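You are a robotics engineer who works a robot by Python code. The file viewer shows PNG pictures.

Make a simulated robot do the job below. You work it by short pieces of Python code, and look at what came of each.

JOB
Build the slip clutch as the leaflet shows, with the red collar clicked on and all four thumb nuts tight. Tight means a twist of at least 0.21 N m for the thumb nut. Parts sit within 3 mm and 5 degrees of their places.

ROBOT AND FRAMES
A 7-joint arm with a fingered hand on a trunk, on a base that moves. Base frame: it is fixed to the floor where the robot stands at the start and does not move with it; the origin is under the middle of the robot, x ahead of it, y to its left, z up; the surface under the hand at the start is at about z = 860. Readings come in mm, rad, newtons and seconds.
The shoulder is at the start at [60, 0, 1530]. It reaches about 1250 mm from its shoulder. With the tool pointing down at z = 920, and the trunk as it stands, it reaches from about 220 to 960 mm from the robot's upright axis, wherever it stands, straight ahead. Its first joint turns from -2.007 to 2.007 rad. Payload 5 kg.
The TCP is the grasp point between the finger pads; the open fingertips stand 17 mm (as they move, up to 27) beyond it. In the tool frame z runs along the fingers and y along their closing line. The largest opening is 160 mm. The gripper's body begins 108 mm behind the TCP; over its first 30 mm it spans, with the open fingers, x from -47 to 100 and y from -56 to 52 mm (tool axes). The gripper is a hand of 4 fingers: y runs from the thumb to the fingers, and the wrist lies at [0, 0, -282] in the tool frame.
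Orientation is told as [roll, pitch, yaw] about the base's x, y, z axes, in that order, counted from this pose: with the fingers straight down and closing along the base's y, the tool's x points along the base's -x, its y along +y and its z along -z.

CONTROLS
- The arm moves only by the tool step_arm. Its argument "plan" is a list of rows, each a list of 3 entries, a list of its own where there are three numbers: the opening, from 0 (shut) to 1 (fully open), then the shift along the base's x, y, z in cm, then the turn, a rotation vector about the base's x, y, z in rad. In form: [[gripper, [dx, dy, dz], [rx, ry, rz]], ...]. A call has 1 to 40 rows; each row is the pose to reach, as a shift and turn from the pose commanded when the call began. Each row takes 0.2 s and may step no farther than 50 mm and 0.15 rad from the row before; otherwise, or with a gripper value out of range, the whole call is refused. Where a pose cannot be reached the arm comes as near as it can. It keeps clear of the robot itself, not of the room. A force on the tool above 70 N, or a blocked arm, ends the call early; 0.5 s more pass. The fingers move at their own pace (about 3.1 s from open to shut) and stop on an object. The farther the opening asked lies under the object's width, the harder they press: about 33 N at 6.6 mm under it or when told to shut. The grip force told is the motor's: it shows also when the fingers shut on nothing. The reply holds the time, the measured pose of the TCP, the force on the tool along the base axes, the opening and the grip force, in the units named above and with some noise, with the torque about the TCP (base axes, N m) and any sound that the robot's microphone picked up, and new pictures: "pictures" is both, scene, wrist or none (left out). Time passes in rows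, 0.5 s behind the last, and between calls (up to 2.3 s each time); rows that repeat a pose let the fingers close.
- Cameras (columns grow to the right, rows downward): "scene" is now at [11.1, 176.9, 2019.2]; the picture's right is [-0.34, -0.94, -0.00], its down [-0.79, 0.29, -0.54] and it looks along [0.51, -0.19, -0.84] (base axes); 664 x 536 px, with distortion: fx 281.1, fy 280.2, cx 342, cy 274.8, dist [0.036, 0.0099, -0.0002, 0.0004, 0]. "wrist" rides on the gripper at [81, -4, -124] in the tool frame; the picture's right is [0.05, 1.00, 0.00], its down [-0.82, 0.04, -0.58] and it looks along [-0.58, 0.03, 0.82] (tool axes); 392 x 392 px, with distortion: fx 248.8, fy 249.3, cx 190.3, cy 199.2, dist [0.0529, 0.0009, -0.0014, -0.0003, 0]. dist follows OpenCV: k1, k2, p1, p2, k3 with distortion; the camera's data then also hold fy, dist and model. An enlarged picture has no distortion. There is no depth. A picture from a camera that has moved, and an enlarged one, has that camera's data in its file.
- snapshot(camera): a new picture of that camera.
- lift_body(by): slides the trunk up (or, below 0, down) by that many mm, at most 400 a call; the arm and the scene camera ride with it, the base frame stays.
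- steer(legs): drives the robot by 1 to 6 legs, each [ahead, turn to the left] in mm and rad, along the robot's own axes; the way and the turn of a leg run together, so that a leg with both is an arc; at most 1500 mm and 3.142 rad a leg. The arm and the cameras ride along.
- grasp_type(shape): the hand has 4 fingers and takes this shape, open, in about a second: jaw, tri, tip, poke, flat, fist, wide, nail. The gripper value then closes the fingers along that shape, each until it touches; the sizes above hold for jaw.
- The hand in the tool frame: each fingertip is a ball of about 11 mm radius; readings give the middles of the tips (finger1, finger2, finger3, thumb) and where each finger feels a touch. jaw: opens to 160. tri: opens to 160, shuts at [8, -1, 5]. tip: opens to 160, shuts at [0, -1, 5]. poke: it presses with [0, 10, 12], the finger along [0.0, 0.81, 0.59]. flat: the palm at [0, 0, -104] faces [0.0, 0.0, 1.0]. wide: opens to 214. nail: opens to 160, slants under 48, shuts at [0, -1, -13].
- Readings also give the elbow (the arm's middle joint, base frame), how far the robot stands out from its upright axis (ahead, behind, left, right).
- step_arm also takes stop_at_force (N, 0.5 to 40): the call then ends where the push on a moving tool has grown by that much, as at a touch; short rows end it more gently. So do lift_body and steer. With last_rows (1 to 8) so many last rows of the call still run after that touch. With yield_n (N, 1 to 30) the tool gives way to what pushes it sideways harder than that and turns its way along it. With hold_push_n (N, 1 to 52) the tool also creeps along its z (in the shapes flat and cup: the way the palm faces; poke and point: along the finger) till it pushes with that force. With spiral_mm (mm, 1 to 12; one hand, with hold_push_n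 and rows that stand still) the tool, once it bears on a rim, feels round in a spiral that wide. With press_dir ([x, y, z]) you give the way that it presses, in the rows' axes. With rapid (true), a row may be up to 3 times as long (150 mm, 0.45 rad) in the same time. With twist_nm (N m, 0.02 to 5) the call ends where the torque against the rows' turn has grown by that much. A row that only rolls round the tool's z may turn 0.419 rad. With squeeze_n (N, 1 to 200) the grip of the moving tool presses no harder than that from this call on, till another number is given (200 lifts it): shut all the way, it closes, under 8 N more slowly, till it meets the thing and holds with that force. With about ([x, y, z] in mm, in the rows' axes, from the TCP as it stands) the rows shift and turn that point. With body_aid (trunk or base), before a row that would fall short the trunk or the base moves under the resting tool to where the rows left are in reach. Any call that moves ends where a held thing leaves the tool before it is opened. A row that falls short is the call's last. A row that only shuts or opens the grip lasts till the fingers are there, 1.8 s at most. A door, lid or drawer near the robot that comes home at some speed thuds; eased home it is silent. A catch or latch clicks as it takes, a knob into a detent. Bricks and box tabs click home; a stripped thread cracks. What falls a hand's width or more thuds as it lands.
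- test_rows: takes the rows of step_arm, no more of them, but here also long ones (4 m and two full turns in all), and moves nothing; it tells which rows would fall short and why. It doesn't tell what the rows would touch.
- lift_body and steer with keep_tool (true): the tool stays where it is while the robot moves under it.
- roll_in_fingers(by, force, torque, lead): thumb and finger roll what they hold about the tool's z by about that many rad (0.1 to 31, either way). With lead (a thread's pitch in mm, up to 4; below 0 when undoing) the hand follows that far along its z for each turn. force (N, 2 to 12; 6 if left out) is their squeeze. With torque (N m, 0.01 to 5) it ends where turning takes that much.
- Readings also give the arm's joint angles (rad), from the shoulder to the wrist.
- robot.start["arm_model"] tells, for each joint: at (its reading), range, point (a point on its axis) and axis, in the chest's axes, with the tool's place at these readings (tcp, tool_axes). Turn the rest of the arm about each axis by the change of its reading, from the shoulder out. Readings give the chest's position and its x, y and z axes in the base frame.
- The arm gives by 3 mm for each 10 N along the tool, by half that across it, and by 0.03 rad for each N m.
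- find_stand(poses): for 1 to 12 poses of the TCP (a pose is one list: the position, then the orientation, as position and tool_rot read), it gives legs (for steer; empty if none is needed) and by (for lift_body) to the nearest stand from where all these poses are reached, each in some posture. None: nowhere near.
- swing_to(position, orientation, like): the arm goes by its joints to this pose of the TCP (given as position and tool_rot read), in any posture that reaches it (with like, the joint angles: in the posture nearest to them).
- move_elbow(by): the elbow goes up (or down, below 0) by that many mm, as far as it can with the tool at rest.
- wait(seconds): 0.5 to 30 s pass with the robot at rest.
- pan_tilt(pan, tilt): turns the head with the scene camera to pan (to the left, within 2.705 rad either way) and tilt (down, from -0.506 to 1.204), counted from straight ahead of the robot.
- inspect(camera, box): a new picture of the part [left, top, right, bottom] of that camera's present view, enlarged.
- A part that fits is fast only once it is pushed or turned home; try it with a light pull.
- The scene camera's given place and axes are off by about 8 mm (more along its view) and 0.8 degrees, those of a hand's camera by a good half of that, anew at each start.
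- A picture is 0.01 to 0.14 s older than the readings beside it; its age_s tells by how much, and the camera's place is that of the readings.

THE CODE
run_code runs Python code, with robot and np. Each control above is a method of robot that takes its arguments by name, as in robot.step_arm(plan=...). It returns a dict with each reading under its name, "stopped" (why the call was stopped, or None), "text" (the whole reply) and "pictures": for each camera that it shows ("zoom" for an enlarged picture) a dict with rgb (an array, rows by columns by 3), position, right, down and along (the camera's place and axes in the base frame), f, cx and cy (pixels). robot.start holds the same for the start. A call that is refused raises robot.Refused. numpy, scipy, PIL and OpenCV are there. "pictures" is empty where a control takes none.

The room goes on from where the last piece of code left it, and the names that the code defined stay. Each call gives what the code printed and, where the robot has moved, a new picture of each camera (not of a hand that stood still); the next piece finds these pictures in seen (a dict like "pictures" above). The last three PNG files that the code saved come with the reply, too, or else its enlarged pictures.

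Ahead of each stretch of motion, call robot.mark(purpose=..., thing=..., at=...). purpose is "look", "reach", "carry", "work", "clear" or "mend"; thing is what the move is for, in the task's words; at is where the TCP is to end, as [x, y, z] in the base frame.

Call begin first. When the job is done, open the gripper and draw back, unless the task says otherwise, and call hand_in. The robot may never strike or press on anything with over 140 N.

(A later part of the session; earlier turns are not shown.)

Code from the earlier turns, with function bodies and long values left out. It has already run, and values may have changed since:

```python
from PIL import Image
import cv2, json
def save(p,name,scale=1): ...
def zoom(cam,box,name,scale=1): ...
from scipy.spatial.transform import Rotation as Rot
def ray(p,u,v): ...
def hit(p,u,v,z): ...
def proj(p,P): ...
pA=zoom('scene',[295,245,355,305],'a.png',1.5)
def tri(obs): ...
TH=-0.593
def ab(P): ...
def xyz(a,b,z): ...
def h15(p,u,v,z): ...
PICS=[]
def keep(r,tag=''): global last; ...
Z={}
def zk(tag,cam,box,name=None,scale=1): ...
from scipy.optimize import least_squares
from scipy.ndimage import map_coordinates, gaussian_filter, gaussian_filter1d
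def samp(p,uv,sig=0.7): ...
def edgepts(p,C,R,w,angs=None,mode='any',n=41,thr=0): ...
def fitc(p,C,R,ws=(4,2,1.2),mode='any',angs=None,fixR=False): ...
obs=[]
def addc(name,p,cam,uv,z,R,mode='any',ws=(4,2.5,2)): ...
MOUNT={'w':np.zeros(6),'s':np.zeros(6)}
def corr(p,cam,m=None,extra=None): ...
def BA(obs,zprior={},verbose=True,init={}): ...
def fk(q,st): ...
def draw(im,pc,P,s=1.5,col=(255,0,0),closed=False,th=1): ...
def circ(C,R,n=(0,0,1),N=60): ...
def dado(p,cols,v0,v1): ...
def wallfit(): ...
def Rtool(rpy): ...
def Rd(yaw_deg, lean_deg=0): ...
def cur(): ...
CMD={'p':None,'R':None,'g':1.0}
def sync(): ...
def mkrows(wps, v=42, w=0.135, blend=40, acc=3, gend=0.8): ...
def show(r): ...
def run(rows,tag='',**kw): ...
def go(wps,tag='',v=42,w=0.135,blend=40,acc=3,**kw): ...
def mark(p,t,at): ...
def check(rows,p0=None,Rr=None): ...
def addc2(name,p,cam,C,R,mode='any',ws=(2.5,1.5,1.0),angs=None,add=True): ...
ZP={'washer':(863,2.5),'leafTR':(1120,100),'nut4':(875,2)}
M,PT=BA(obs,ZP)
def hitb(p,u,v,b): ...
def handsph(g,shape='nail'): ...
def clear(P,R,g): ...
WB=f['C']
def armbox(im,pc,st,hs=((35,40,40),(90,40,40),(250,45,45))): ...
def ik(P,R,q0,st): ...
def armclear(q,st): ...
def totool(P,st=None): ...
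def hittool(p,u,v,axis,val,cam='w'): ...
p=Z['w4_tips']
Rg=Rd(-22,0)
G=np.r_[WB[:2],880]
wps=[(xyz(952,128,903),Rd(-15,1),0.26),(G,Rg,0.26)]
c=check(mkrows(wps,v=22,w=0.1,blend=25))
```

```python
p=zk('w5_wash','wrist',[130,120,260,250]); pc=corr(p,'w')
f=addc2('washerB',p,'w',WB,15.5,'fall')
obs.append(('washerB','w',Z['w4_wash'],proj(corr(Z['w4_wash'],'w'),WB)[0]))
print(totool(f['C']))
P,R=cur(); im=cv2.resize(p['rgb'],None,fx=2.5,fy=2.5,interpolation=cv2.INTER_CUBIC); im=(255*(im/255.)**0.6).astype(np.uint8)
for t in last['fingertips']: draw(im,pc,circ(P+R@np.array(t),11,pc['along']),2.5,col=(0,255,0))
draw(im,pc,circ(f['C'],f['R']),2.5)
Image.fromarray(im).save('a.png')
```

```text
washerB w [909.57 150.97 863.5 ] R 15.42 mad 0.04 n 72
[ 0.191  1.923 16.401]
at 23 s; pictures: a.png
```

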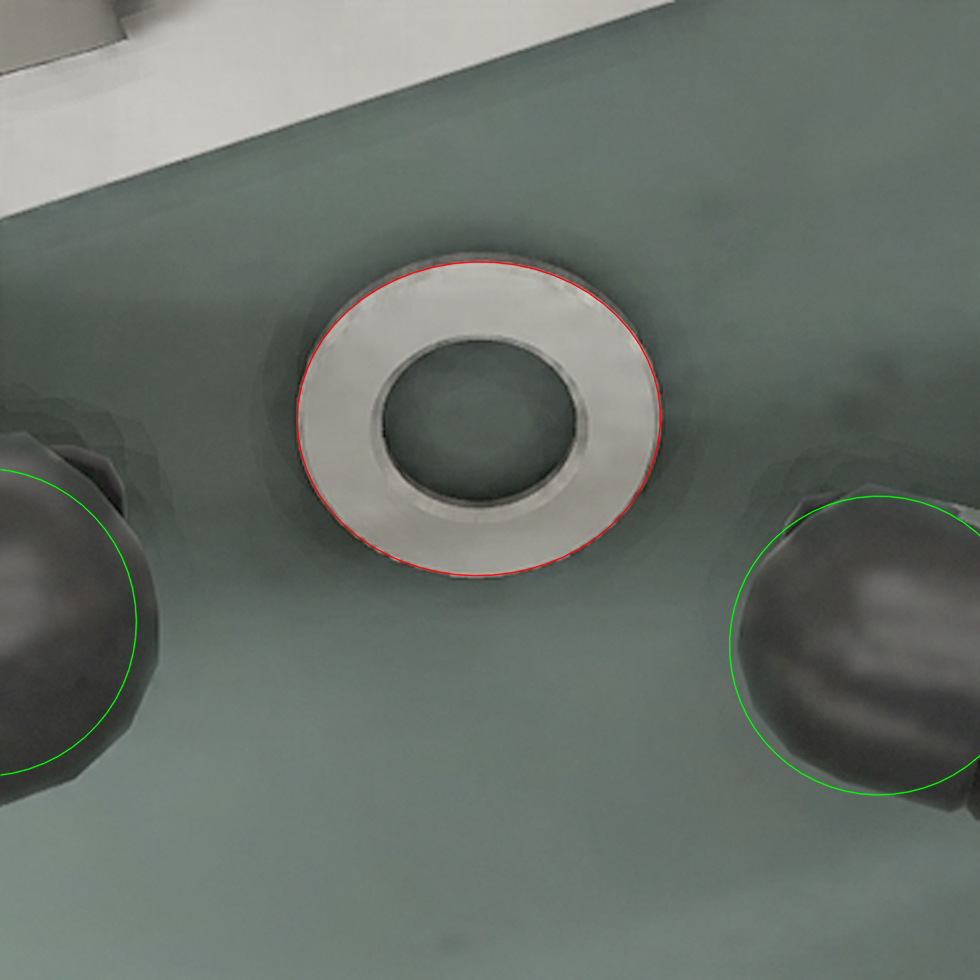

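```python
def rel(d,R=None,g=None): return (CMD['p']+np.array(d,float),R,g)
P,R=cur(); d=R@np.array([0.2,1.9,0])
mark('reach','white washer',np.r_[f['C'][:2],860])
rows=[[0.26,[d[0]/20,d[1]/20,-0.5],[0,0,0]],[0.26,[d[0]/10,d[1]/10,-1.1],[0,0,0]],[0.26,[d[0]/10,d[1]/10,-1.5],[0,0,0]]]+[[0.26,[d[0]/10,d[1]/10,-1.5-0.15*k],[0,0,0]] for k in range(1,9)]
r=run(rows,'w_down',stop_at_force=3)
```

```text
t 25.5 stop: stopped in row 10: the force on the tool changed by as much as was asked; the commanded pose now lies on the row's line, as far along as the tool got | ab [910.7 150.9 859. ] yaw -21.9 zaxis [ 0.006  0.002 -1.   ] F [-0.1 -0.6  0.4] T [ 0.02 -0.02  0.02] w 41.2 gf 0.1 q [ 0.4   1.07  0.26  1.36 -0.34  0.74 -1.22] elbow [ 565.  174. 1454.]
    fingertips: [[30.0, 123.1, -12.5], [-0.4, 31.2, -11.5], [-30.2, 123.9, -13.5], [0.0, -33.9, -13.8]]
    touch: [-, [5.2, 24.8, -0.8], -, [0.1, -33.9, -1.2]]
    joints allow a turn about the tool's z of: [5.061, -2.094]
    stopped in row 10: the force on the tool changed by as much as was asked; the commanded pose now lies on the row's line, as far along as the tool got
at 26 s; pictures: scene, wrist
```

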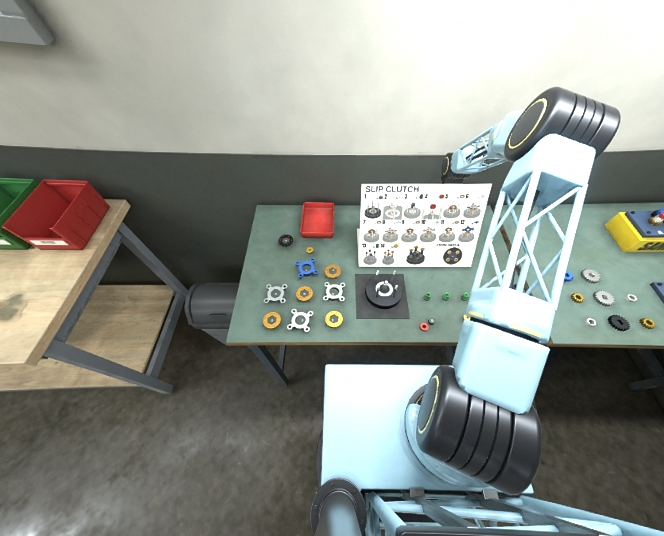

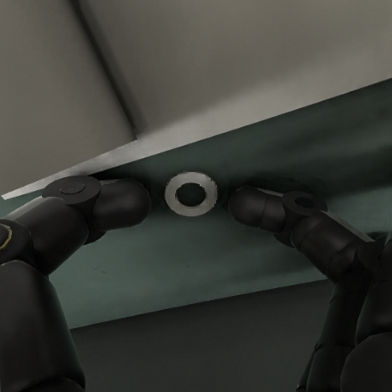

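```python
mark('reach','white washer',last['position'])
r=run([[0,[0,0,0],[0,0,0]]]*3,'w_shut',squeeze_n=5,hold_push_n=3)
p=zk('w6_wash','wrist',[130,130,260,260]); im=cv2.resize(p['rgb'],None,fx=2.5,fy=2.5,interpolation=cv2.INTER_CUBIC); Image.fromarray((255*(im/255.)**0.6).astype(np.uint8)).save('a.png')
```

```text
t 27.5 stop: None | ab [910.3 152.3 859.8] yaw -21.9 zaxis [ 0.011  0.016 -1.   ] F [0.7 2.6 4.7] T [ 0.44 -0.16  0.09] w 21.1 gf 5.0 q [ 0.41  1.08  0.27  1.36 -0.33  0.74 -1.23] elbow [ 566.  174. 1450.]
    mean force: [1.33, 0.66, 3.97]
    fingertips: [[30.4, 116.4, -8.2], [-0.3, 19.1, -12.1], [-30.1, 116.3, -7.2], [-0.7, -25.1, -13.7]]
    touch: [[30.1, 116.1, 1.7], [-0.2, 13.3, -4.8], [-29.1, 115.8, 1.7], [-0.8, -17.3, -2.0]]
    joints allow a turn about the tool's z of: [5.061, -2.094]
at 28 s; pictures: scene, wrist, a.png
```

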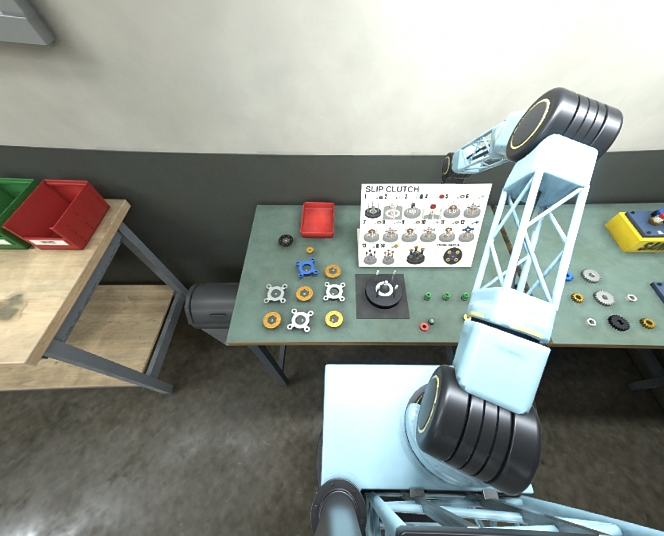

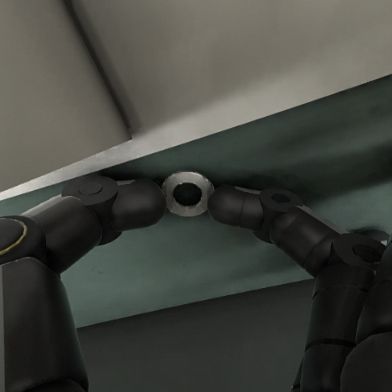

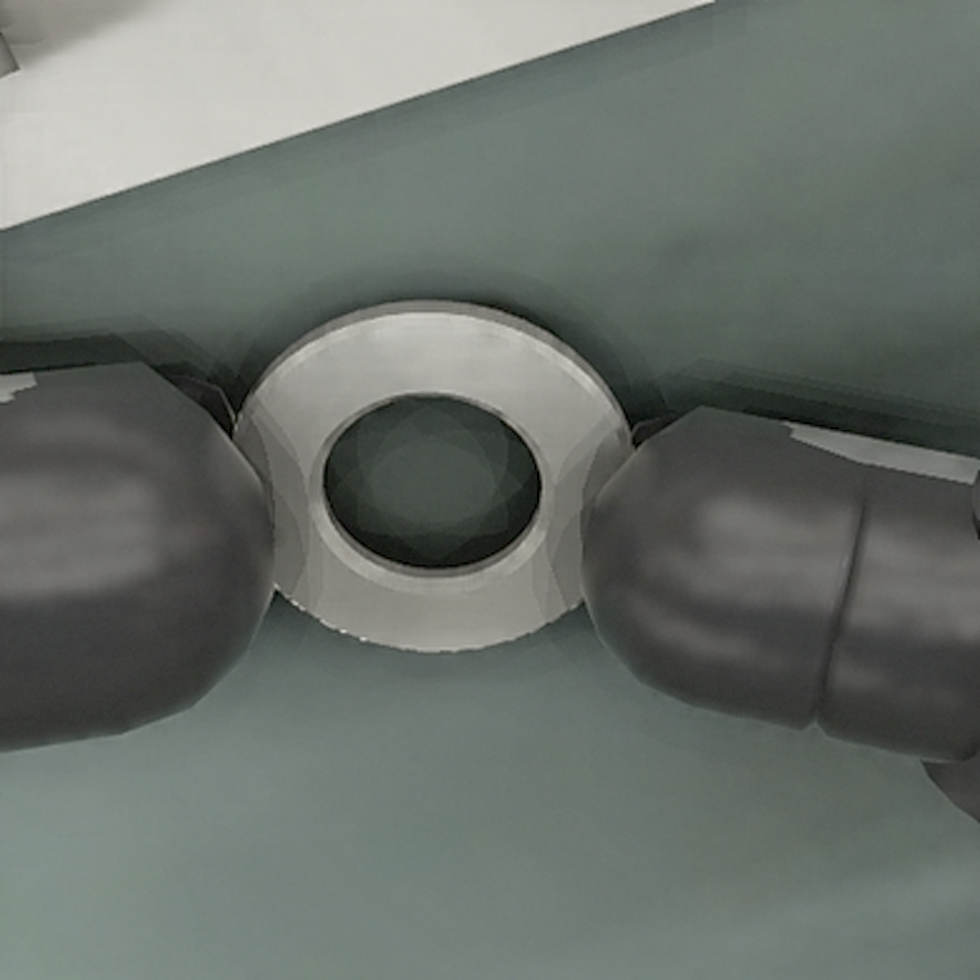

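```python
mark('carry','white washer',CMD['p']+[0,0,40])
r=run([[0,[0,0,0.8*k],[0,0,0]] for k in range(1,6)],'w_lift')
def zsave(tag,box,name='a.png',s=2.5,gam=0.65,cam='wrist'):
    p=zk(tag,cam,box); im=cv2.resize(p['rgb'],None,fx=s,fy=s,interpolation=cv2.INTER_CUBIC); Image.fromarray((255*(im/255.)**gam).astype(np.uint8)).save(name); return p
p=zsave('w7',[145,155,230,240])
```

```text
t 29.0 stop: None | ab [910.7 150.2 896.4] yaw -21.9 zaxis [ 0.003  0.002 -1.   ] F [-0.5  0.  -0.6] T [ 0.    0.   -0.02] w 20.4 gf 4.9 q [ 0.4   1.02  0.28  1.37 -0.33  0.79 -1.23] elbow [ 555.  179. 1473.]
    fingertips: [[29.8, 103.6, 1.5], [-0.3, 19.1, -12.1], [-30.2, 105.1, 1.3], [-0.7, -25.1, -13.7]]
    touch: [-, [-0.3, 12.6, -4.2], -, [1.0, -16.4, -1.6]]
    joints allow a turn about the tool's z of: [5.061, -2.094]
at 29 s; pictures: scene, wrist, a.png
```

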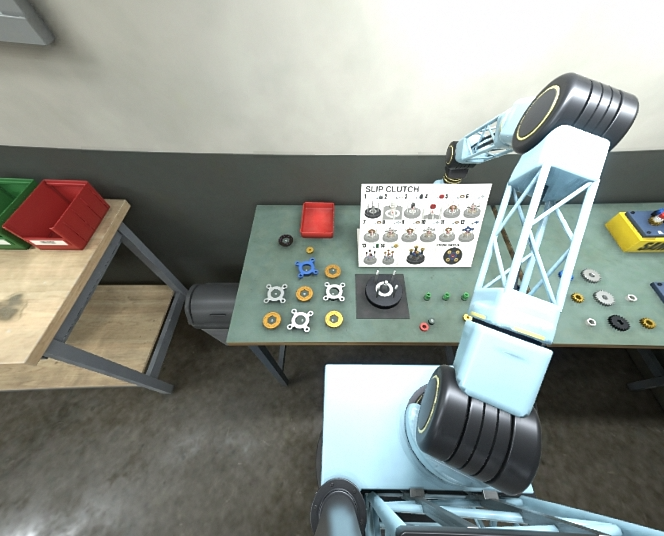

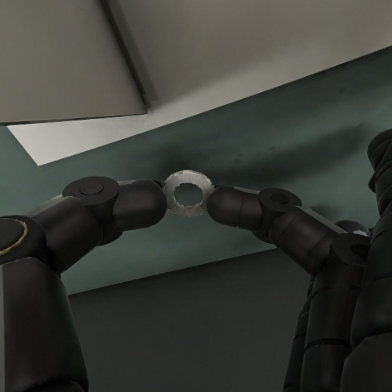

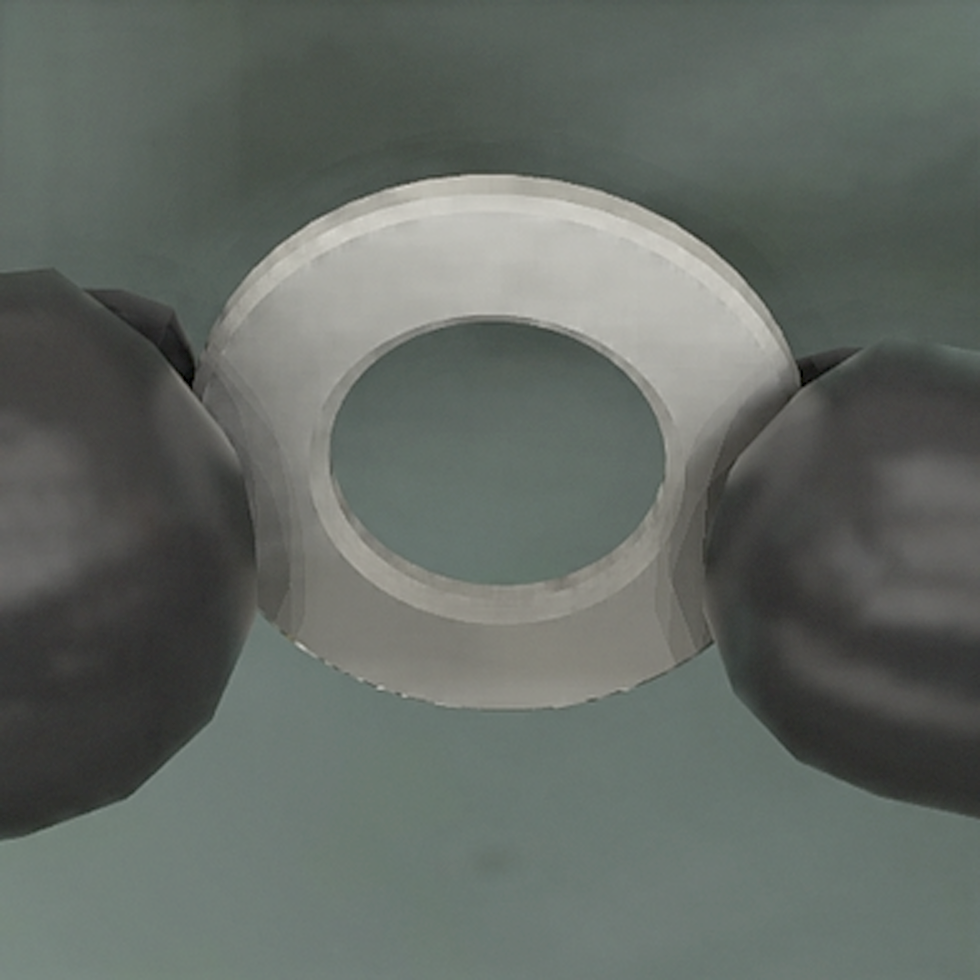

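```python
def toolcam(p,cam='w'):
    # the corrected camera, expressed in the tool frame of that moment
    st=p['state'];pc=corr(p,cam);R=Rtool(st['tool_rot']);q=dict(pc)
    q.update(position=R.T@(pc['position']-np.array(st['position'])),right=R.T@pc['right'],down=R.T@pc['down'],along=R.T@pc['along']);return q
def curve_edges(pc,P,Nrm,w,mode,n=31):
    # P: points of a model curve, Nrm: outward directions; gives edge pixels near it
    rs=np.linspace(-w,w,n);H,Wd=pc['rgb'].shape[:2]
    uv=proj(pc,(P[:,None,:]+rs[None,:,None]*Nrm[:,None,:]).reshape(-1,3)).reshape(len(P),n,2)
    s=samp(pc,uv.reshape(-1,2)).reshape(len(P),n,3);g=np.gradient(s,axis=1)
    if isinstance(mode,str): m={'any':lambda:np.linalg.norm(g,axis=2),'fall':lambda:-g.sum(2),'rise':lambda:g.sum(2),'dark':lambda:s.sum(2).max(1,keepdims=True)-s.sum(2)}[mode]()
    else: m=-(g@np.array(mode,float))
    m=gaussian_filter1d(m,1.0,axis=1);i=np.argmax(m[:,1:-1],1)+1;k=np.arange(len(P))
    den=m[k,i-1]-2*m[k,i]+m[k,i+1];o=np.where(den<0,0.5*(m[k,i-1]-m[k,i+1])/np.where(den<0,den,-1),0)
    ok=(i>1)&(i<n-2)&(m[k,i]>0)&(uv.min((1,2))>1)&(uv[...,0].max(1)<Wd-2)&(uv[...,1].max(1)<H-2)
    e=uv[k,i]+o[:,None]*(uv[k,i+1]-uv[k,i-1])/2
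    return e,ok
def arc(R,dz,a0=0,a1=360,n=40,c=(0,0)):
    t=np.radians(np.linspace(a0,a1,n,endpoint=(a1-a0)<360));N=np.c_[np.cos(t),np.sin(t),0*t]
    return np.c_[c[0]+R*N[:,0],c[1]+R*N[:,1],np.full(n,float(dz))],N
def line(p0,p1,n=10):
    p0=np.array(p0,float);p1=np.array(p1,float);t=np.linspace(0.15,0.85,n)[:,None];d=p1-p0;N=np.array([d[1],-d[0],0]);N/=np.linalg.norm(N)
    return p0+t*d,np.tile(N,(n,1))
def poseR(x): return Rot.from_rotvec([x[3],x[4],0]).as_matrix()@Rot.from_rotvec([0,0,x[5]]).as_matrix()
def fitpose(views,x0,sig,ws=(2,1,0.6)):
    # views: list of (camera, [(points, normals, mode)]); x = centre, tilt x, tilt y, spin; sig = priors
    x0=np.array(x0,float);x=x0.copy();sig=np.array(sig,float)
    for w in ws:
        dat=[]
        for pc,curves in views:
            for P,N,mode in curves:
                R=poseR(x);Pw=x[:3]+P@R.T;Nw=N@R.T;e,ok=curve_edges(pc,Pw,Nw,w,mode)
                if ok.sum()==0: continue
                T=np.cross(R[:,2],Nw);u0=proj(pc,Pw);t=proj(pc,Pw+0.1*T)-u0;sc=np.linalg.norm(t,axis=1)*10;t/=np.linalg.norm(t,axis=1)[:,None]
                dat.append((pc,P[ok],e[ok],np.c_[t[:,1],-t[:,0]][ok]/sc[ok,None]))
        def f(x):
            R=poseR(x);return np.r_[np.concatenate([((proj(pc,x[:3]+P@R.T)-e)*nn).sum(1) for pc,P,e,nn in dat])/0.15,(x-x0)/sig]
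        def loss(z):
            k=(w/6/0.15)**2;rho=np.vstack([k*np.log1p(z/k),1/(1+z/k),-1/k/(1+z/k)**2]);rho[:,-6:]=np.vstack([z[-6:],np.ones(6),np.zeros(6)]);return rho
        s=least_squares(f,x,loss=loss,x_scale=[1,1,1,.05,.05,.05]);x=s.x
    return x,float(np.median(np.abs(s.fun[:-6]))*0.15),len(s.fun)-6
def overlay(pc,curves,x,name='a.png',s=2.5,gam=0.7,extra=None):
    im=cv2.resize(pc['rgb'],None,fx=s,fy=s,interpolation=cv2.INTER_CUBIC);im=(255*(im/255.)**gam).astype(np.uint8)
    for P,N,m in curves:
        for uv in proj(pc,x[:3]+P@poseR(x).T): cv2.circle(im,tuple(int(round(v*16)) for v in (uv+0.5)*s-0.5),20,(255,0,255),-1,cv2.LINE_AA,4)
    if extra: extra(im)
    Image.fromarray(im).save(name)
def pr(x,mad=None,n=None,world=False): print('c',(ab(x[:3]) if world else x[:3]).round(2),'tilt',np.degrees(x[3:5]).round(1),'spin %.1f'%np.degrees(x[5]-(TH if world else 0)),'mad',None if mad is None else round(mad,3),n)
tc=toolcam(Z['w7'])
WASH=[(*arc(15.45,0,-65,65,30),'fall'),(*arc(15.45,0,135,225,24),'fall'),(*arc(8.4,0,-80,80,24),'rise')]
x,mad,n=fitpose([(tc,WASH)],[0,-2,-3,0,0,0],[5,5,5,.3,.3,1e-3],ws=(2,1,0.5,0.4));pr(x,mad,n);overlay(tc,WASH,x)
HELD=x
CL=np.mean([PT['st%d'%i] for i in range(4)],0);print(ab(CL))
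wps=[(xyz(940,160,950),Rd(-14),0),(xyz(950,170,1030),Rd(-8),0),(xyz(935,190,1185),Rd(0),0),(xyz(740,300,1185),Rd(0),0),(xyz(600,385,1040),Rd(0),0),(xyz(580.4,392,985),Rd(0),0)]
rows=mkrows(wps,v=38,blend=45);c=check(rows);print(c[:,0].round(0),c[:,1].round(0))
q=np.array(last['joint angles'])
for row in rows:
    q=ik(CMD['p']+np.array(row[1])*10,Rot.from_rotvec(row[2]).as_matrix()@CMD['R'],q,last);print(round(armclear(q,last)[0]),end=' ')
print(q.round(2));print(robot.test_rows(plan=rows)['text'])
```

```text
c [-1.26 -1.   -1.97] tilt [-4.   3.7] spin -0.0 mad 0.056 67
[580.364 389.605 960.047]
rows 23 min clear leaflet/wall/table [ 6. 18. 33.] at [3 2 0]
[ 23.  23.  17.   6.  22.  52.  70.  68.  69.  58.  43.  40.  55.  69.  82.  94. 103. 112. 122. 132. 136. 134. 132.] [ 29.  23.  18.  19.  20.  22.  25.  29.  46.  77. 109. 142. 174. 207. 237. 263. 287. 311. 335. 358. 376. 385. 389.]
61 85 120 153 185 217 250 282 307 313 315 320 328 338 340 335 330 327 323 312 296 283 276 [ 0.22  0.45  0.38  2.37 -0.45  0.38 -1.04]
every row is in reach
fingertips at the last pose, as now bent (base frame): [[732.0, 101.0, 980.0], [710.0, 15.0, 994.0], [783.0, 69.0, 979.0], [685.0, -21.0, 997.0]]
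at 29 s; pictures: scene, wrist, a.png
```

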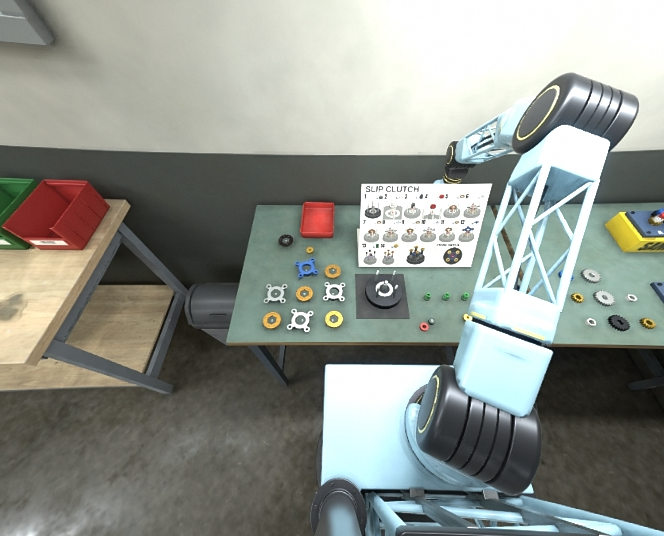

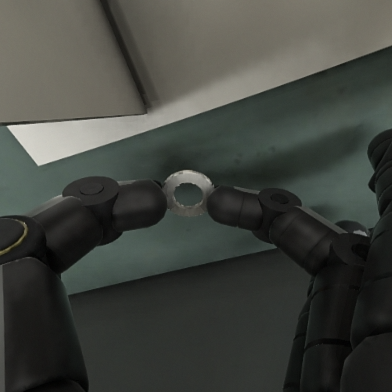

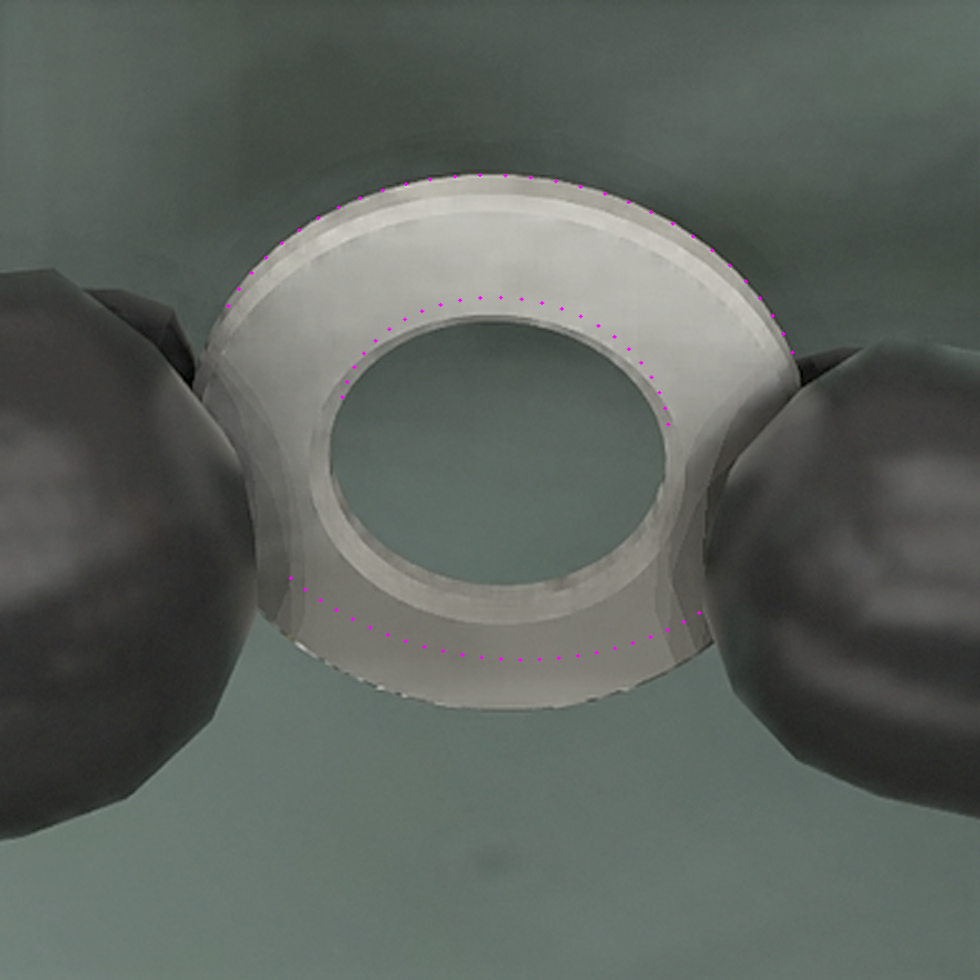

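```python
wps=[(xyz(953,162,945),Rd(-6),0),(xyz(955,175,1060),Rd(0),0),(xyz(935,195,1185),Rd(0),0),(xyz(740,300,1185),Rd(0),0),(xyz(590,385,1040),Rd(-0.7),0),(xyz(580.4,391,985),Rd(-0.7),0)]
rows=mkrows(wps,v=34,blend=35);c=check(rows);print(c[:,0].round(0),c[:,1].round(0))
if c[:,0].min()>=11 and c[:,1].min()>=10:
    mark('carry','white washer',wps[-1][0]); r=run(rows,'w_carry')
    p=zsave('w8',[110,90,270,250])
```

```text
rows 26 min clear leaflet/wall/table [14. 12. 30.] at [4 5 0]
[ 22.  27.  31.  20.  14.  31.  57.  67.  66.  72.  65.  53.  40.  42.  58.  71.  83.  93. 102. 112. 121. 131. 140. 140. 134. 131.] [ 30.  26.  20.  13.  13.  12.  15.  20.  25.  35.  61.  91. 120. 150. 179. 208. 236. 260. 282. 304. 326. 349. 370. 383. 387. 389.]
t 34.7 stop: None | ab [579.2 391.7 981.4] yaw -0.8 zaxis [-0.008 -0.022 -1.   ] F [-0.1 -0.2  0.3] T [-0.01 -0.04  0.01] w 20.4 gf 5.2 q [ 0.18  0.46  0.34  2.37 -0.45  0.39 -1.02] elbow [ 395.  314. 1677.]
    fingertips: [[29.8, 99.9, 1.4], [-0.3, 19.1, -12.1], [-30.2, 105.1, 1.3], [-0.7, -25.1, -13.7]]
    touch: [-, [-0.2, 13.8, -4.7], -, [0.4, -15.9, -2.1]]
    joints allow a turn about the tool's z of: [5.585, -2.618]
at 35 s; pictures: scene, wrist, a.png
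```

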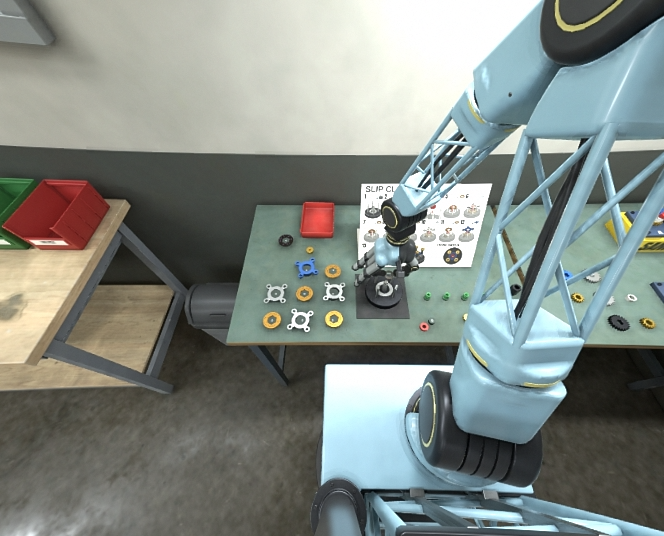

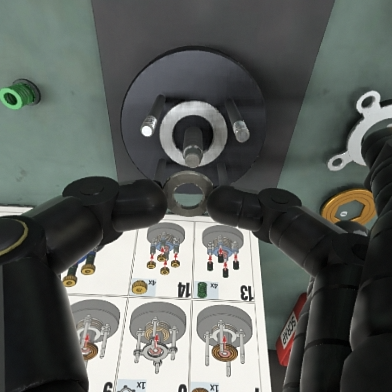

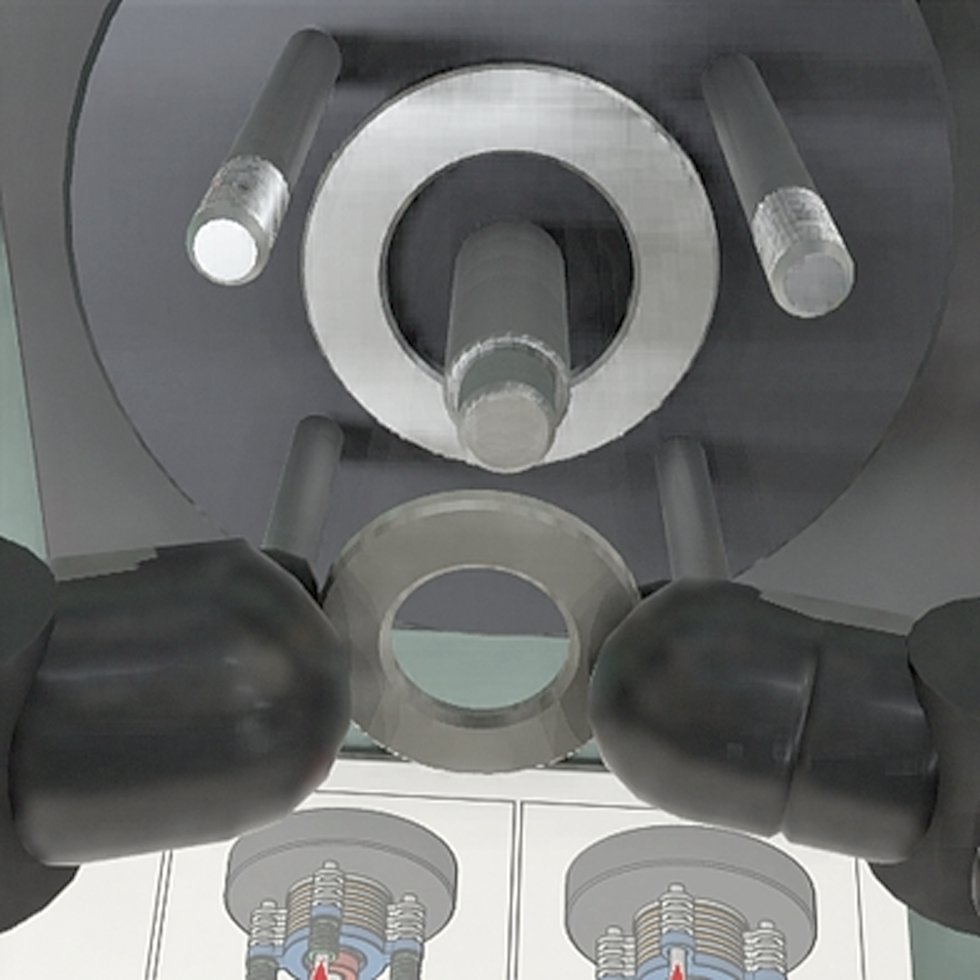

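```python
sync()
p1=zsave('w8_shaft',[160,115,226,181],'a.png'); p2=zsave('w8_st',[130,95,260,160],'b.png'); p3=zsave('w8_wash',[155,160,221,226],'c.png')
zk('w8_all','wrist',[110,35,280,205])
```

```text
at 35 s; pictures: a.png, b.png, c.png
```

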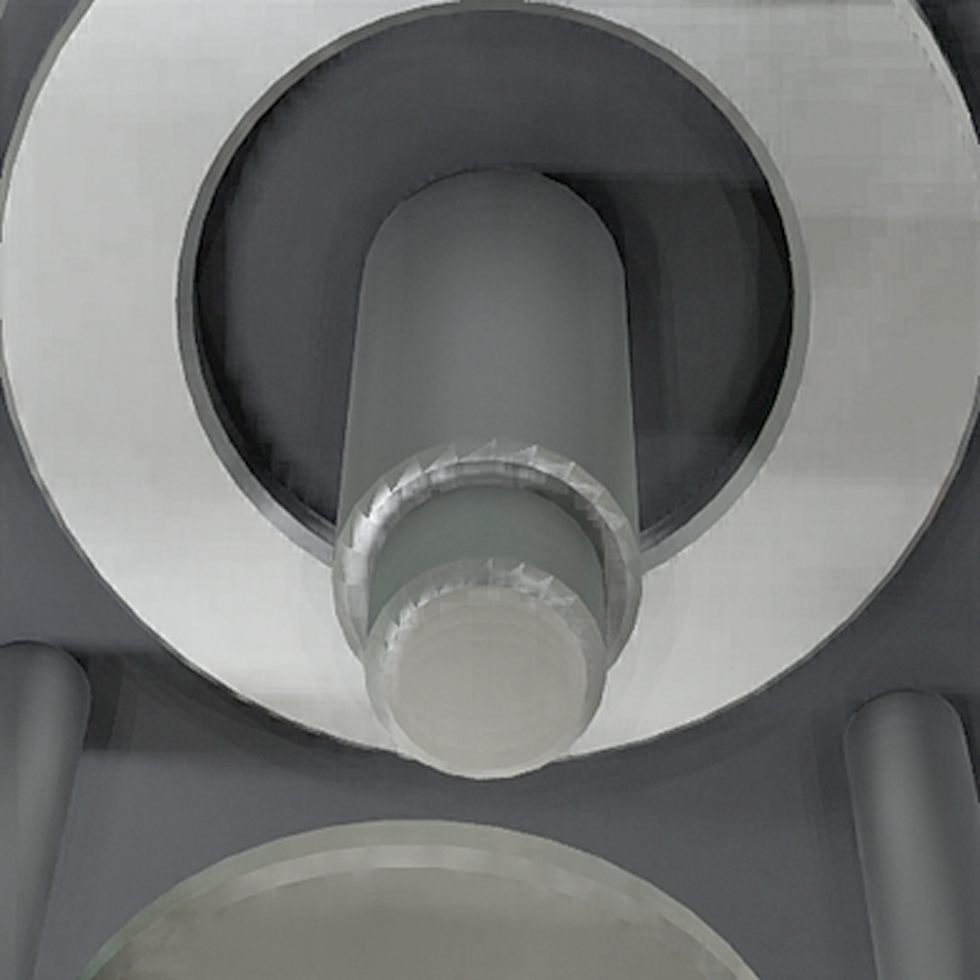

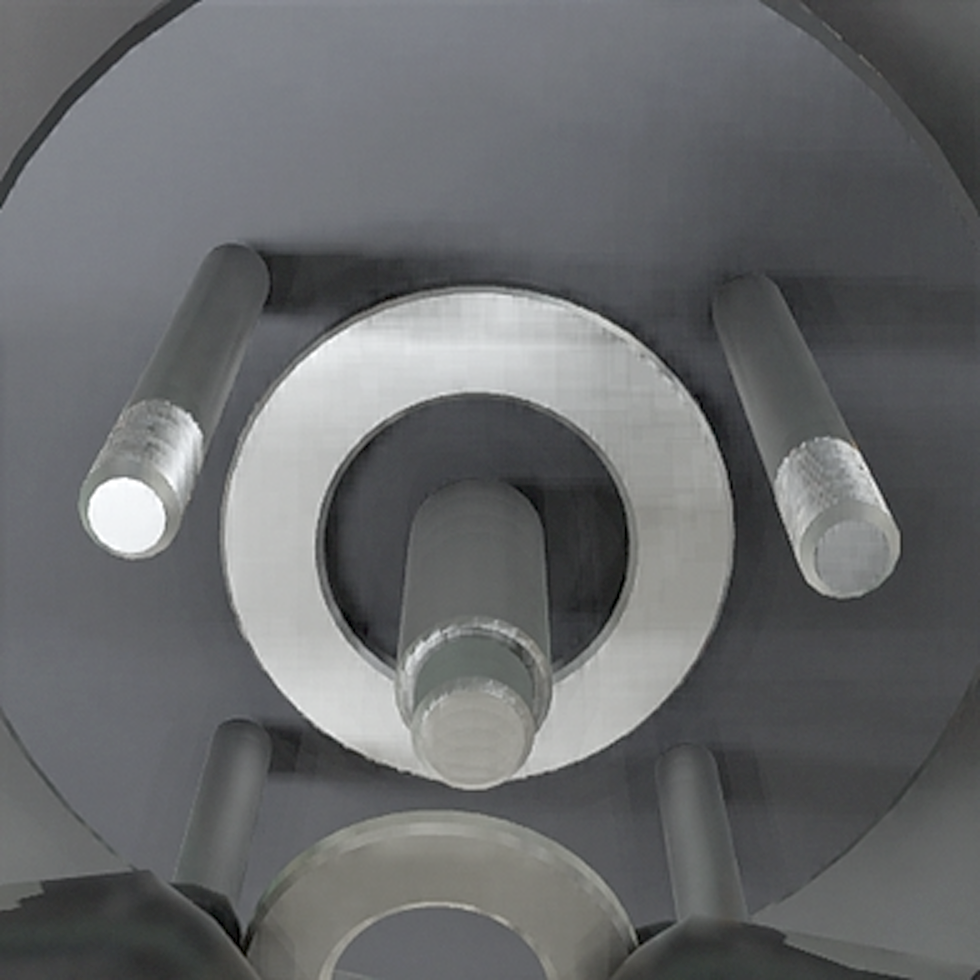

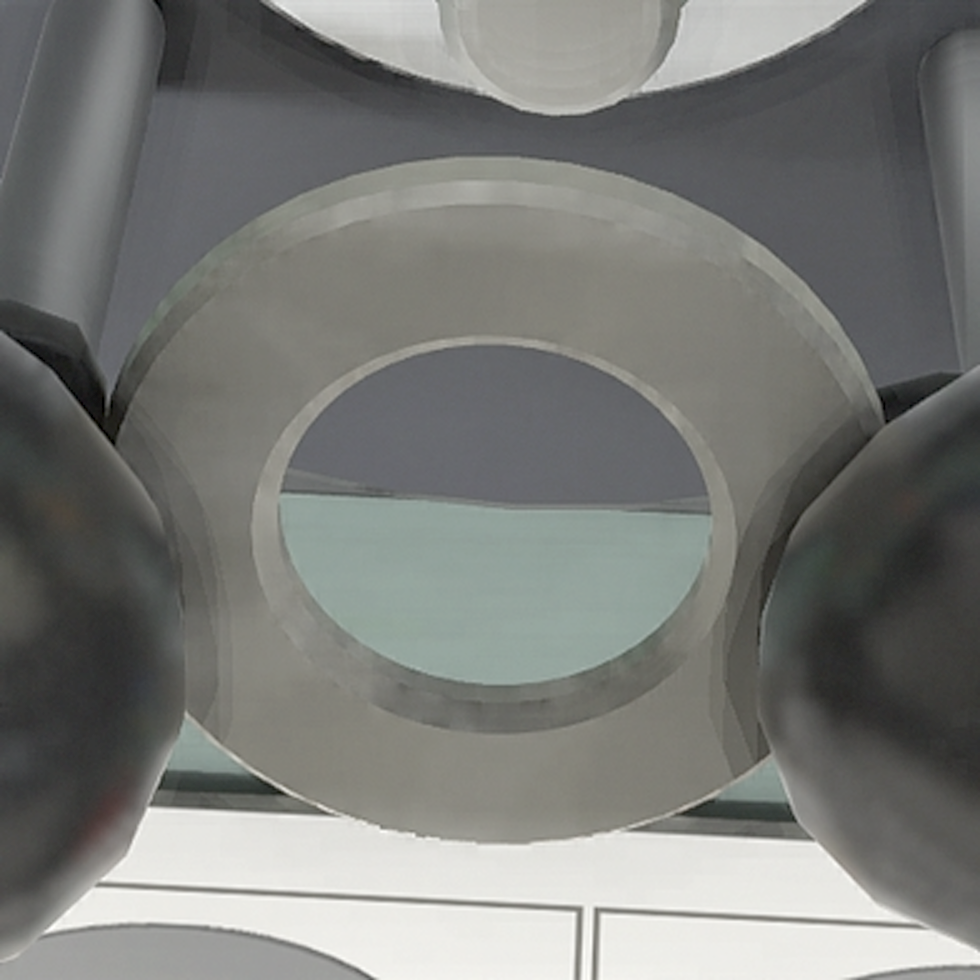

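```python
W8=seen['wrist']
addc2('st2',Z['w8_st'],'w',hit(corr(Z['w8_st'],'w'),126/2.5,515/2.5,960),3,'fall',(1,0.6))
obs.append(('st3','w',Z['w8_st'],np.array([853,557])/2.5-0.3))
obs.append(('shaft','w',Z['w8_shaft'],np.array([489,683])/2.5-0.3))
for tag,cam in(('w8_st','w'),('s3_base','s'),('s2_base','s')):
    f=addc2('ring',Z[tag],cam,np.r_[CL[:2],887],29.5,'fall',(2.5,1.5,1))
addc2('ring',pA,'s',np.r_[CL[:2],887],29.5,'fall',(2.5,1.5,1))
addc2('x',Z['w8_st'],'w',np.r_[CL[:2],887],18.5,'rise',add=False)
addc2('sp1',W8,'w',PT['sp1'],8.2,'fall',(3,2))
addc2('scD4',W8,'w',PT['scD4'],3.6,'fall',(3,2),add=False)
ZP.update(washer=(862.4,0.5),washerB=(862.4,0.5))
M,PT=BA(obs,ZP,init=PT); MOUNT.update(M)
tc=toolcam(Z['w8_wash'])
WASH=[(*arc(15.5,1.5,-55,55,30),(1,1,-1)),(*arc(15.5,0,140,220,24),'rise'),(*arc(8.4,0.3,-70,70,24),(-1,-1,1)),(*arc(8.4,1.2,110,250,24),'fall')]
x,mad,n=fitpose([(tc,WASH)],[-2,-1,-3,0,0,0],[5,5,5,.3,.3,1e-3],ws=(2,1,0.5,0.4));pr(x,mad,n);overlay(tc,WASH,x)
```

```text
st2 w [551.06 363.44 960.  ] R 3.02 mad 0.02 n 72
ring w [580.74 391.61 887.  ] R 30.32 mad 0.17 n 70
ring s [581.99 389.   887.  ] R 29.75 mad 0.09 n 70
ring s [581.02 389.38 887.  ] R 29.76 mad 0.07 n 71
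ring s [582.81 391.15 887.  ] R 29.83 mad 0.15 n 69
x w [580.45 390.97 887.  ] R 18.70 mad 0.16 n 71
sp1 w [558.13 239.   884.96] R 8.16 mad 0.17 n 53
scD4 w [671.84 567.96 870.94] R 3.67 mad 0.25 n 72
wrist [-1.146 -0.902  2.032] [-2.133  3.328  1.55 ] sd [0.781 0.736 0.927] [1.723 1.567 1.33 ]
scene [ 3.664 -2.042 -6.41 ] [-9.337  4.517 -3.957] sd [2.013 2.577 1.317] [2.296 1.585 1.156]
leafTR [ 834.4   50.  1127.8] [1.9 0.9 1. ]
nut1 [491.2 -10.1 874.7] [0.7 0.7 1.2]
nut2 [477.6 120.1 874.9] [0.7 0.6 1.1]
nut4 [931.5 319.5 875. ] [2.8 3.3 2. ]
ring [579.3 390.4 893. ] [0.8 0.6 1.6]
scB [675.8 668.5 870.6] [1.4 0.9 2.8]
scD1 [476.  771.2 871.1] [0.7 0.7 1.5]
scD2 [473.3 570.4 871.2] [1.7 1.1 4.9]
scD3 [575.2 669.6 870.9] [0.8 0.7 1.8]
scD4 [673.2 568.  872.6] [1.2 0.8 2. ]
scK [816.3 756.8 872.4] [2.7 1.2 3.9]
scP1 [576.4 770.  871.2] [0.9 0.7 1.8]
scP2 [474.7 670.8 871. ] [0.6 0.7 1.5]
scP3 [572.8 569.1 873.1] [1.1 0.7 2. ]
scW [468.2 239.8 872.9] [0.7 0.7 1.5]
shaft [580.5 390.4 938.8] [0.9 0.6 1.6]
sp1 [558.6 238.7 886.2] [0.7 0.6 1. ]
sp2 [557.8 173.6 886.1] [0.7 0.6 1.1]
sp3 [557.  108.5 886. ] [0.7 0.6 1.1]
sp4 [556.3  43.4 885.8] [0.7 0.6 1.1]
st0 [608.6 418.  961.8] [0.9 0.7 1.6]
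st1 [608.1 361.4 961.5] [0.9 0.7 1.5]
st2 [551.4 362.1 961.6] [0.8 0.6 1.4]
st3 [551.9 418.8 962.2] [0.8 0.5 1.2]
washer [952.7  70.8 862.7] [0.8 0.7 0.5]
washerB [911.3 148.9 862.1] [0.7 0.6 0.5]
res 0.48491766171457684 [('shaft', 's', np.float64(2.1)), ('washer', 'w', np.float64(1.5)), ('shaft', 'w', np.float64(1.2)), ('washer', 'w', np.float64(1.2)), ('shaft', 's', np.float64(1.0))]
c [-0.18 -3.37 -4.64] tilt [-2.1 -0.1] spin 0.0 mad 0.033 101
at 35 s; pictures: a.png
```

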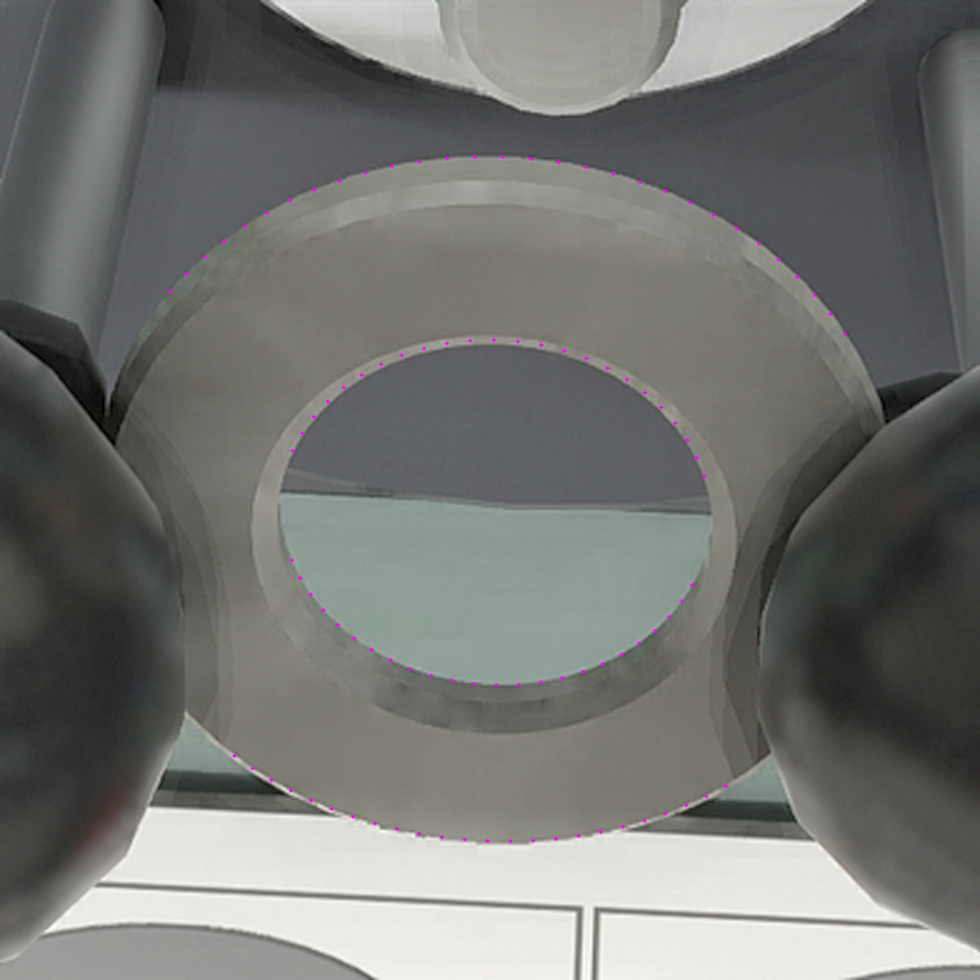

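```python
HELD=x.copy(); SH=PT['shaft'].copy()
Rg=Rd(-0.7)
T=np.r_[SH[:2],SH[2]+8]-Rg@HELD[:3]
mark('carry','white washer',T)
r=go([(T,Rg,0)],'w_over',v=18,acc=2)
def inhand(model,x0,box=(140,140,240,240),sig=(3,3,3,.1,.1,1e-3),ws=(1.5,0.8,0.5),name='a.png',tag='held'):
    p=zk(tag,'wrist',box);tc=toolcam(p);x,mad,n=fitpose([(tc,model)],x0,sig,ws);pr(x,mad,n);return x,tc
x,tc=inhand(WASH,HELD,box=(150,145,230,225))
def ex(im):
    for rr,dz in((5,0),(6,-1),(8,-11)): draw(im,tc,np.array([totool(q) for q in circ(SH+[0,0,dz],rr)]),2.5,col=(0,255,0))
overlay(tc,WASH,x,extra=ex); print('shaft in tool',totool(SH))
```

```text
t 35.9 stop: None | ab [580.5 390.8 944.2] yaw -0.7 zaxis [ 0.008  0.003 -1.   ] F [0.2 0.6 0.2] T [-0.02 -0.01 -0.01] w 19.8 gf 4.5 q [ 0.12  0.53  0.26  2.38 -0.51  0.27 -0.98] elbow [ 428.  319. 1659.]
    fingertips: [[29.8, 99.9, 1.4], [-0.3, 19.1, -12.1], [-30.2, 105.1, 1.3], [-0.7, -25.1, -13.7]]
    touch: [-, [0.7, 13.8, -4.3], -, [-0.2, -15.5, -2.2]]
    joints allow a turn about the tool's z of: [5.585, -2.618]
c [ 0.49 -1.94 -4.78] tilt [0.7 1.1] spin -0.0 mad 0.087 89
shaft in tool [ 0.057 -0.395  5.387]
at 36 s; pictures: scene, wrist, a.png
```

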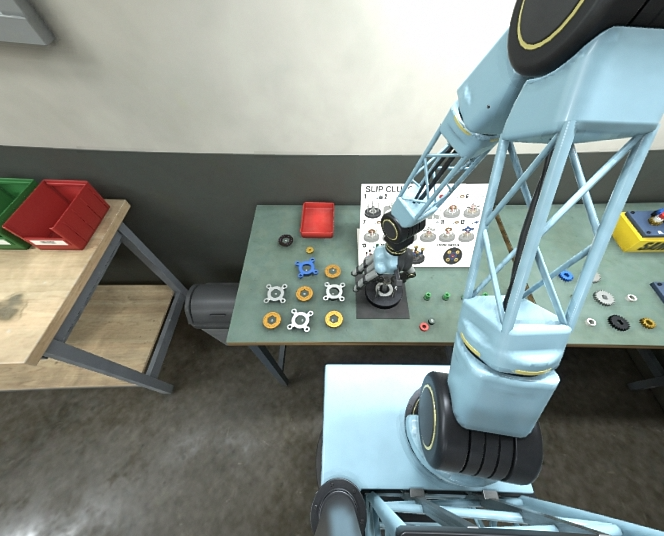

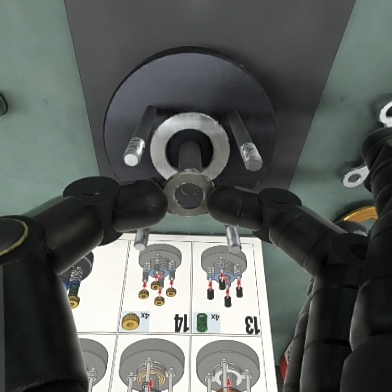

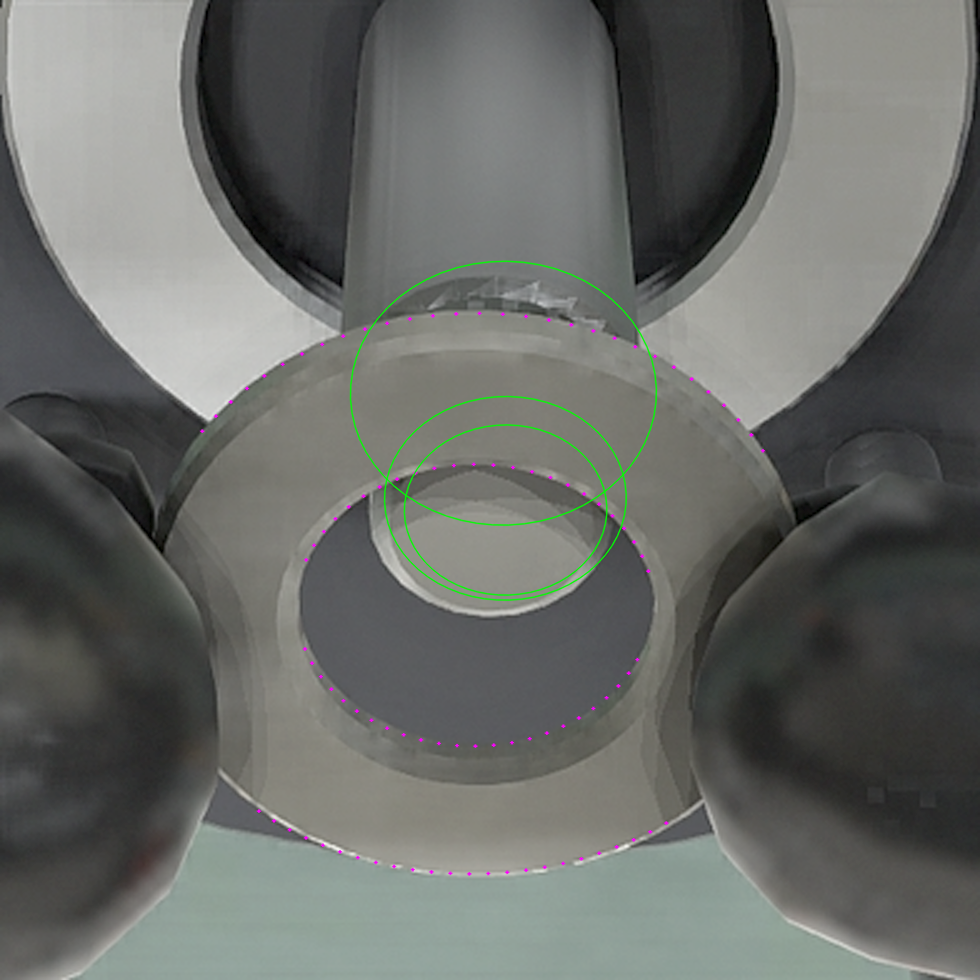

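```python
cs=[];Rs=[]
for tag,c,p,st in PICS:
    if c=='wrist':
        R=Rtool(st['tool_rot']);cs.append(R.T@(p['position']-np.array(st['position'])));Rs.append(R.T@np.stack([p['right'],p['down'],p['along']],1))
cs=np.array(cs);print(cs.mean(0),cs.std(0));CAMP=cs.mean(0);CAMR=Rot.from_matrix(np.array(Rs)).mean().as_matrix();print(CAMR)
def toolcam(p,cam='w'):
    q=dict(p);q.update(position=CAMP,right=CAMR[:,0],down=CAMR[:,1],along=CAMR[:,2]);return corr(q,'w')
def pose_of(p):
    R=Rot.from_matrix(np.stack([p['right'],p['down'],p['along']],1)@CAMR.T).as_matrix();return p['position']-R@CAMP,R
def settled(n=4):
    ps=[pose_of(robot.inspect(camera='wrist',box=[150,150,230,230])['pictures']['zoom']) for i in range(n)]
    return np.mean([p for p,R in ps],0),Rot.from_matrix(np.array([R for p,R in ps])).mean().as_matrix(),np.std([p for p,R in ps],0)
P,R,sd=settled();print(ab(P),sd,ab(R[:,2]),'cmd',ab(CMD['p']))
for tag in('w8_wash','held'):
    tc=toolcam(Z[tag]);x,mad,n=fitpose([(tc,WASH)],HELD,[3,3,3,.1,.1,1e-3],(1.5,.8,.5));pr(x,mad,n)
HELD=x
p=zk('w9','wrist',[115,95,275,255]);pc=corr(p,'w')
f2=addc2('st2',p,'w',PT['st2'],3,'any',(1.5,0.7));f3=addc2('st3',p,'w',PT['st3'],3,'any',(1.5,0.7));fr=addc2('ring',p,'w',PT['ring'],29.4,'fall',(1.5,0.8),angs=np.radians(np.linspace(30,260,50)))
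pc=corr(Z['held'],'w');f=fitc(pc,SH-[0,0,1],6,(1.2,0.6),'fall',angs=TH+np.radians(np.linspace(-80,70,30)),fixR=True);print(ab(f['C']),f['mad'])
Ph,Rh=pose_of(Z['held']);print('washer',ab(Ph+Rh@HELD[:3]))
overlay(corr(p,'w'),[],HELD,extra=lambda im:[draw(im,corr(p,'w'),circ(q['C'],q['R']),2.5) for q in(f2,f3,fr)])
```

```text
[  82.843   -4.683 -123.635] [0. 0. 0.]
[[ 0.052 -0.815 -0.577]
 [ 0.999  0.043  0.03 ]
 [ 0.    -0.578  0.816]]
[581.706 390.889 944.509] [0. 0. 0.] [ 0.006  0.004 -1.   ] cmd [580.385 393.749 942.173]
c [ 1.41 -3.3  -5.67] tilt [2.9 0.8] spin 0.0 mad 0.136 74
c [-0.21 -2.88 -3.65] tilt [ 1.1 -1.9] spin 0.0 mad 0.168 80
st2 w [552.1  361.31 961.58] R 3.02 mad 0.03 n 72
st3 w [552.47 418.58 962.21] R 3.07 mad 0.11 n 62
ring w [579.51 389.83 892.97] R 29.58 mad 0.10 n 50
[581.554 389.719 937.811] 0.022002690789558077
washer [581.855 387.995 948.145]
at 36 s; pictures: a.png
```

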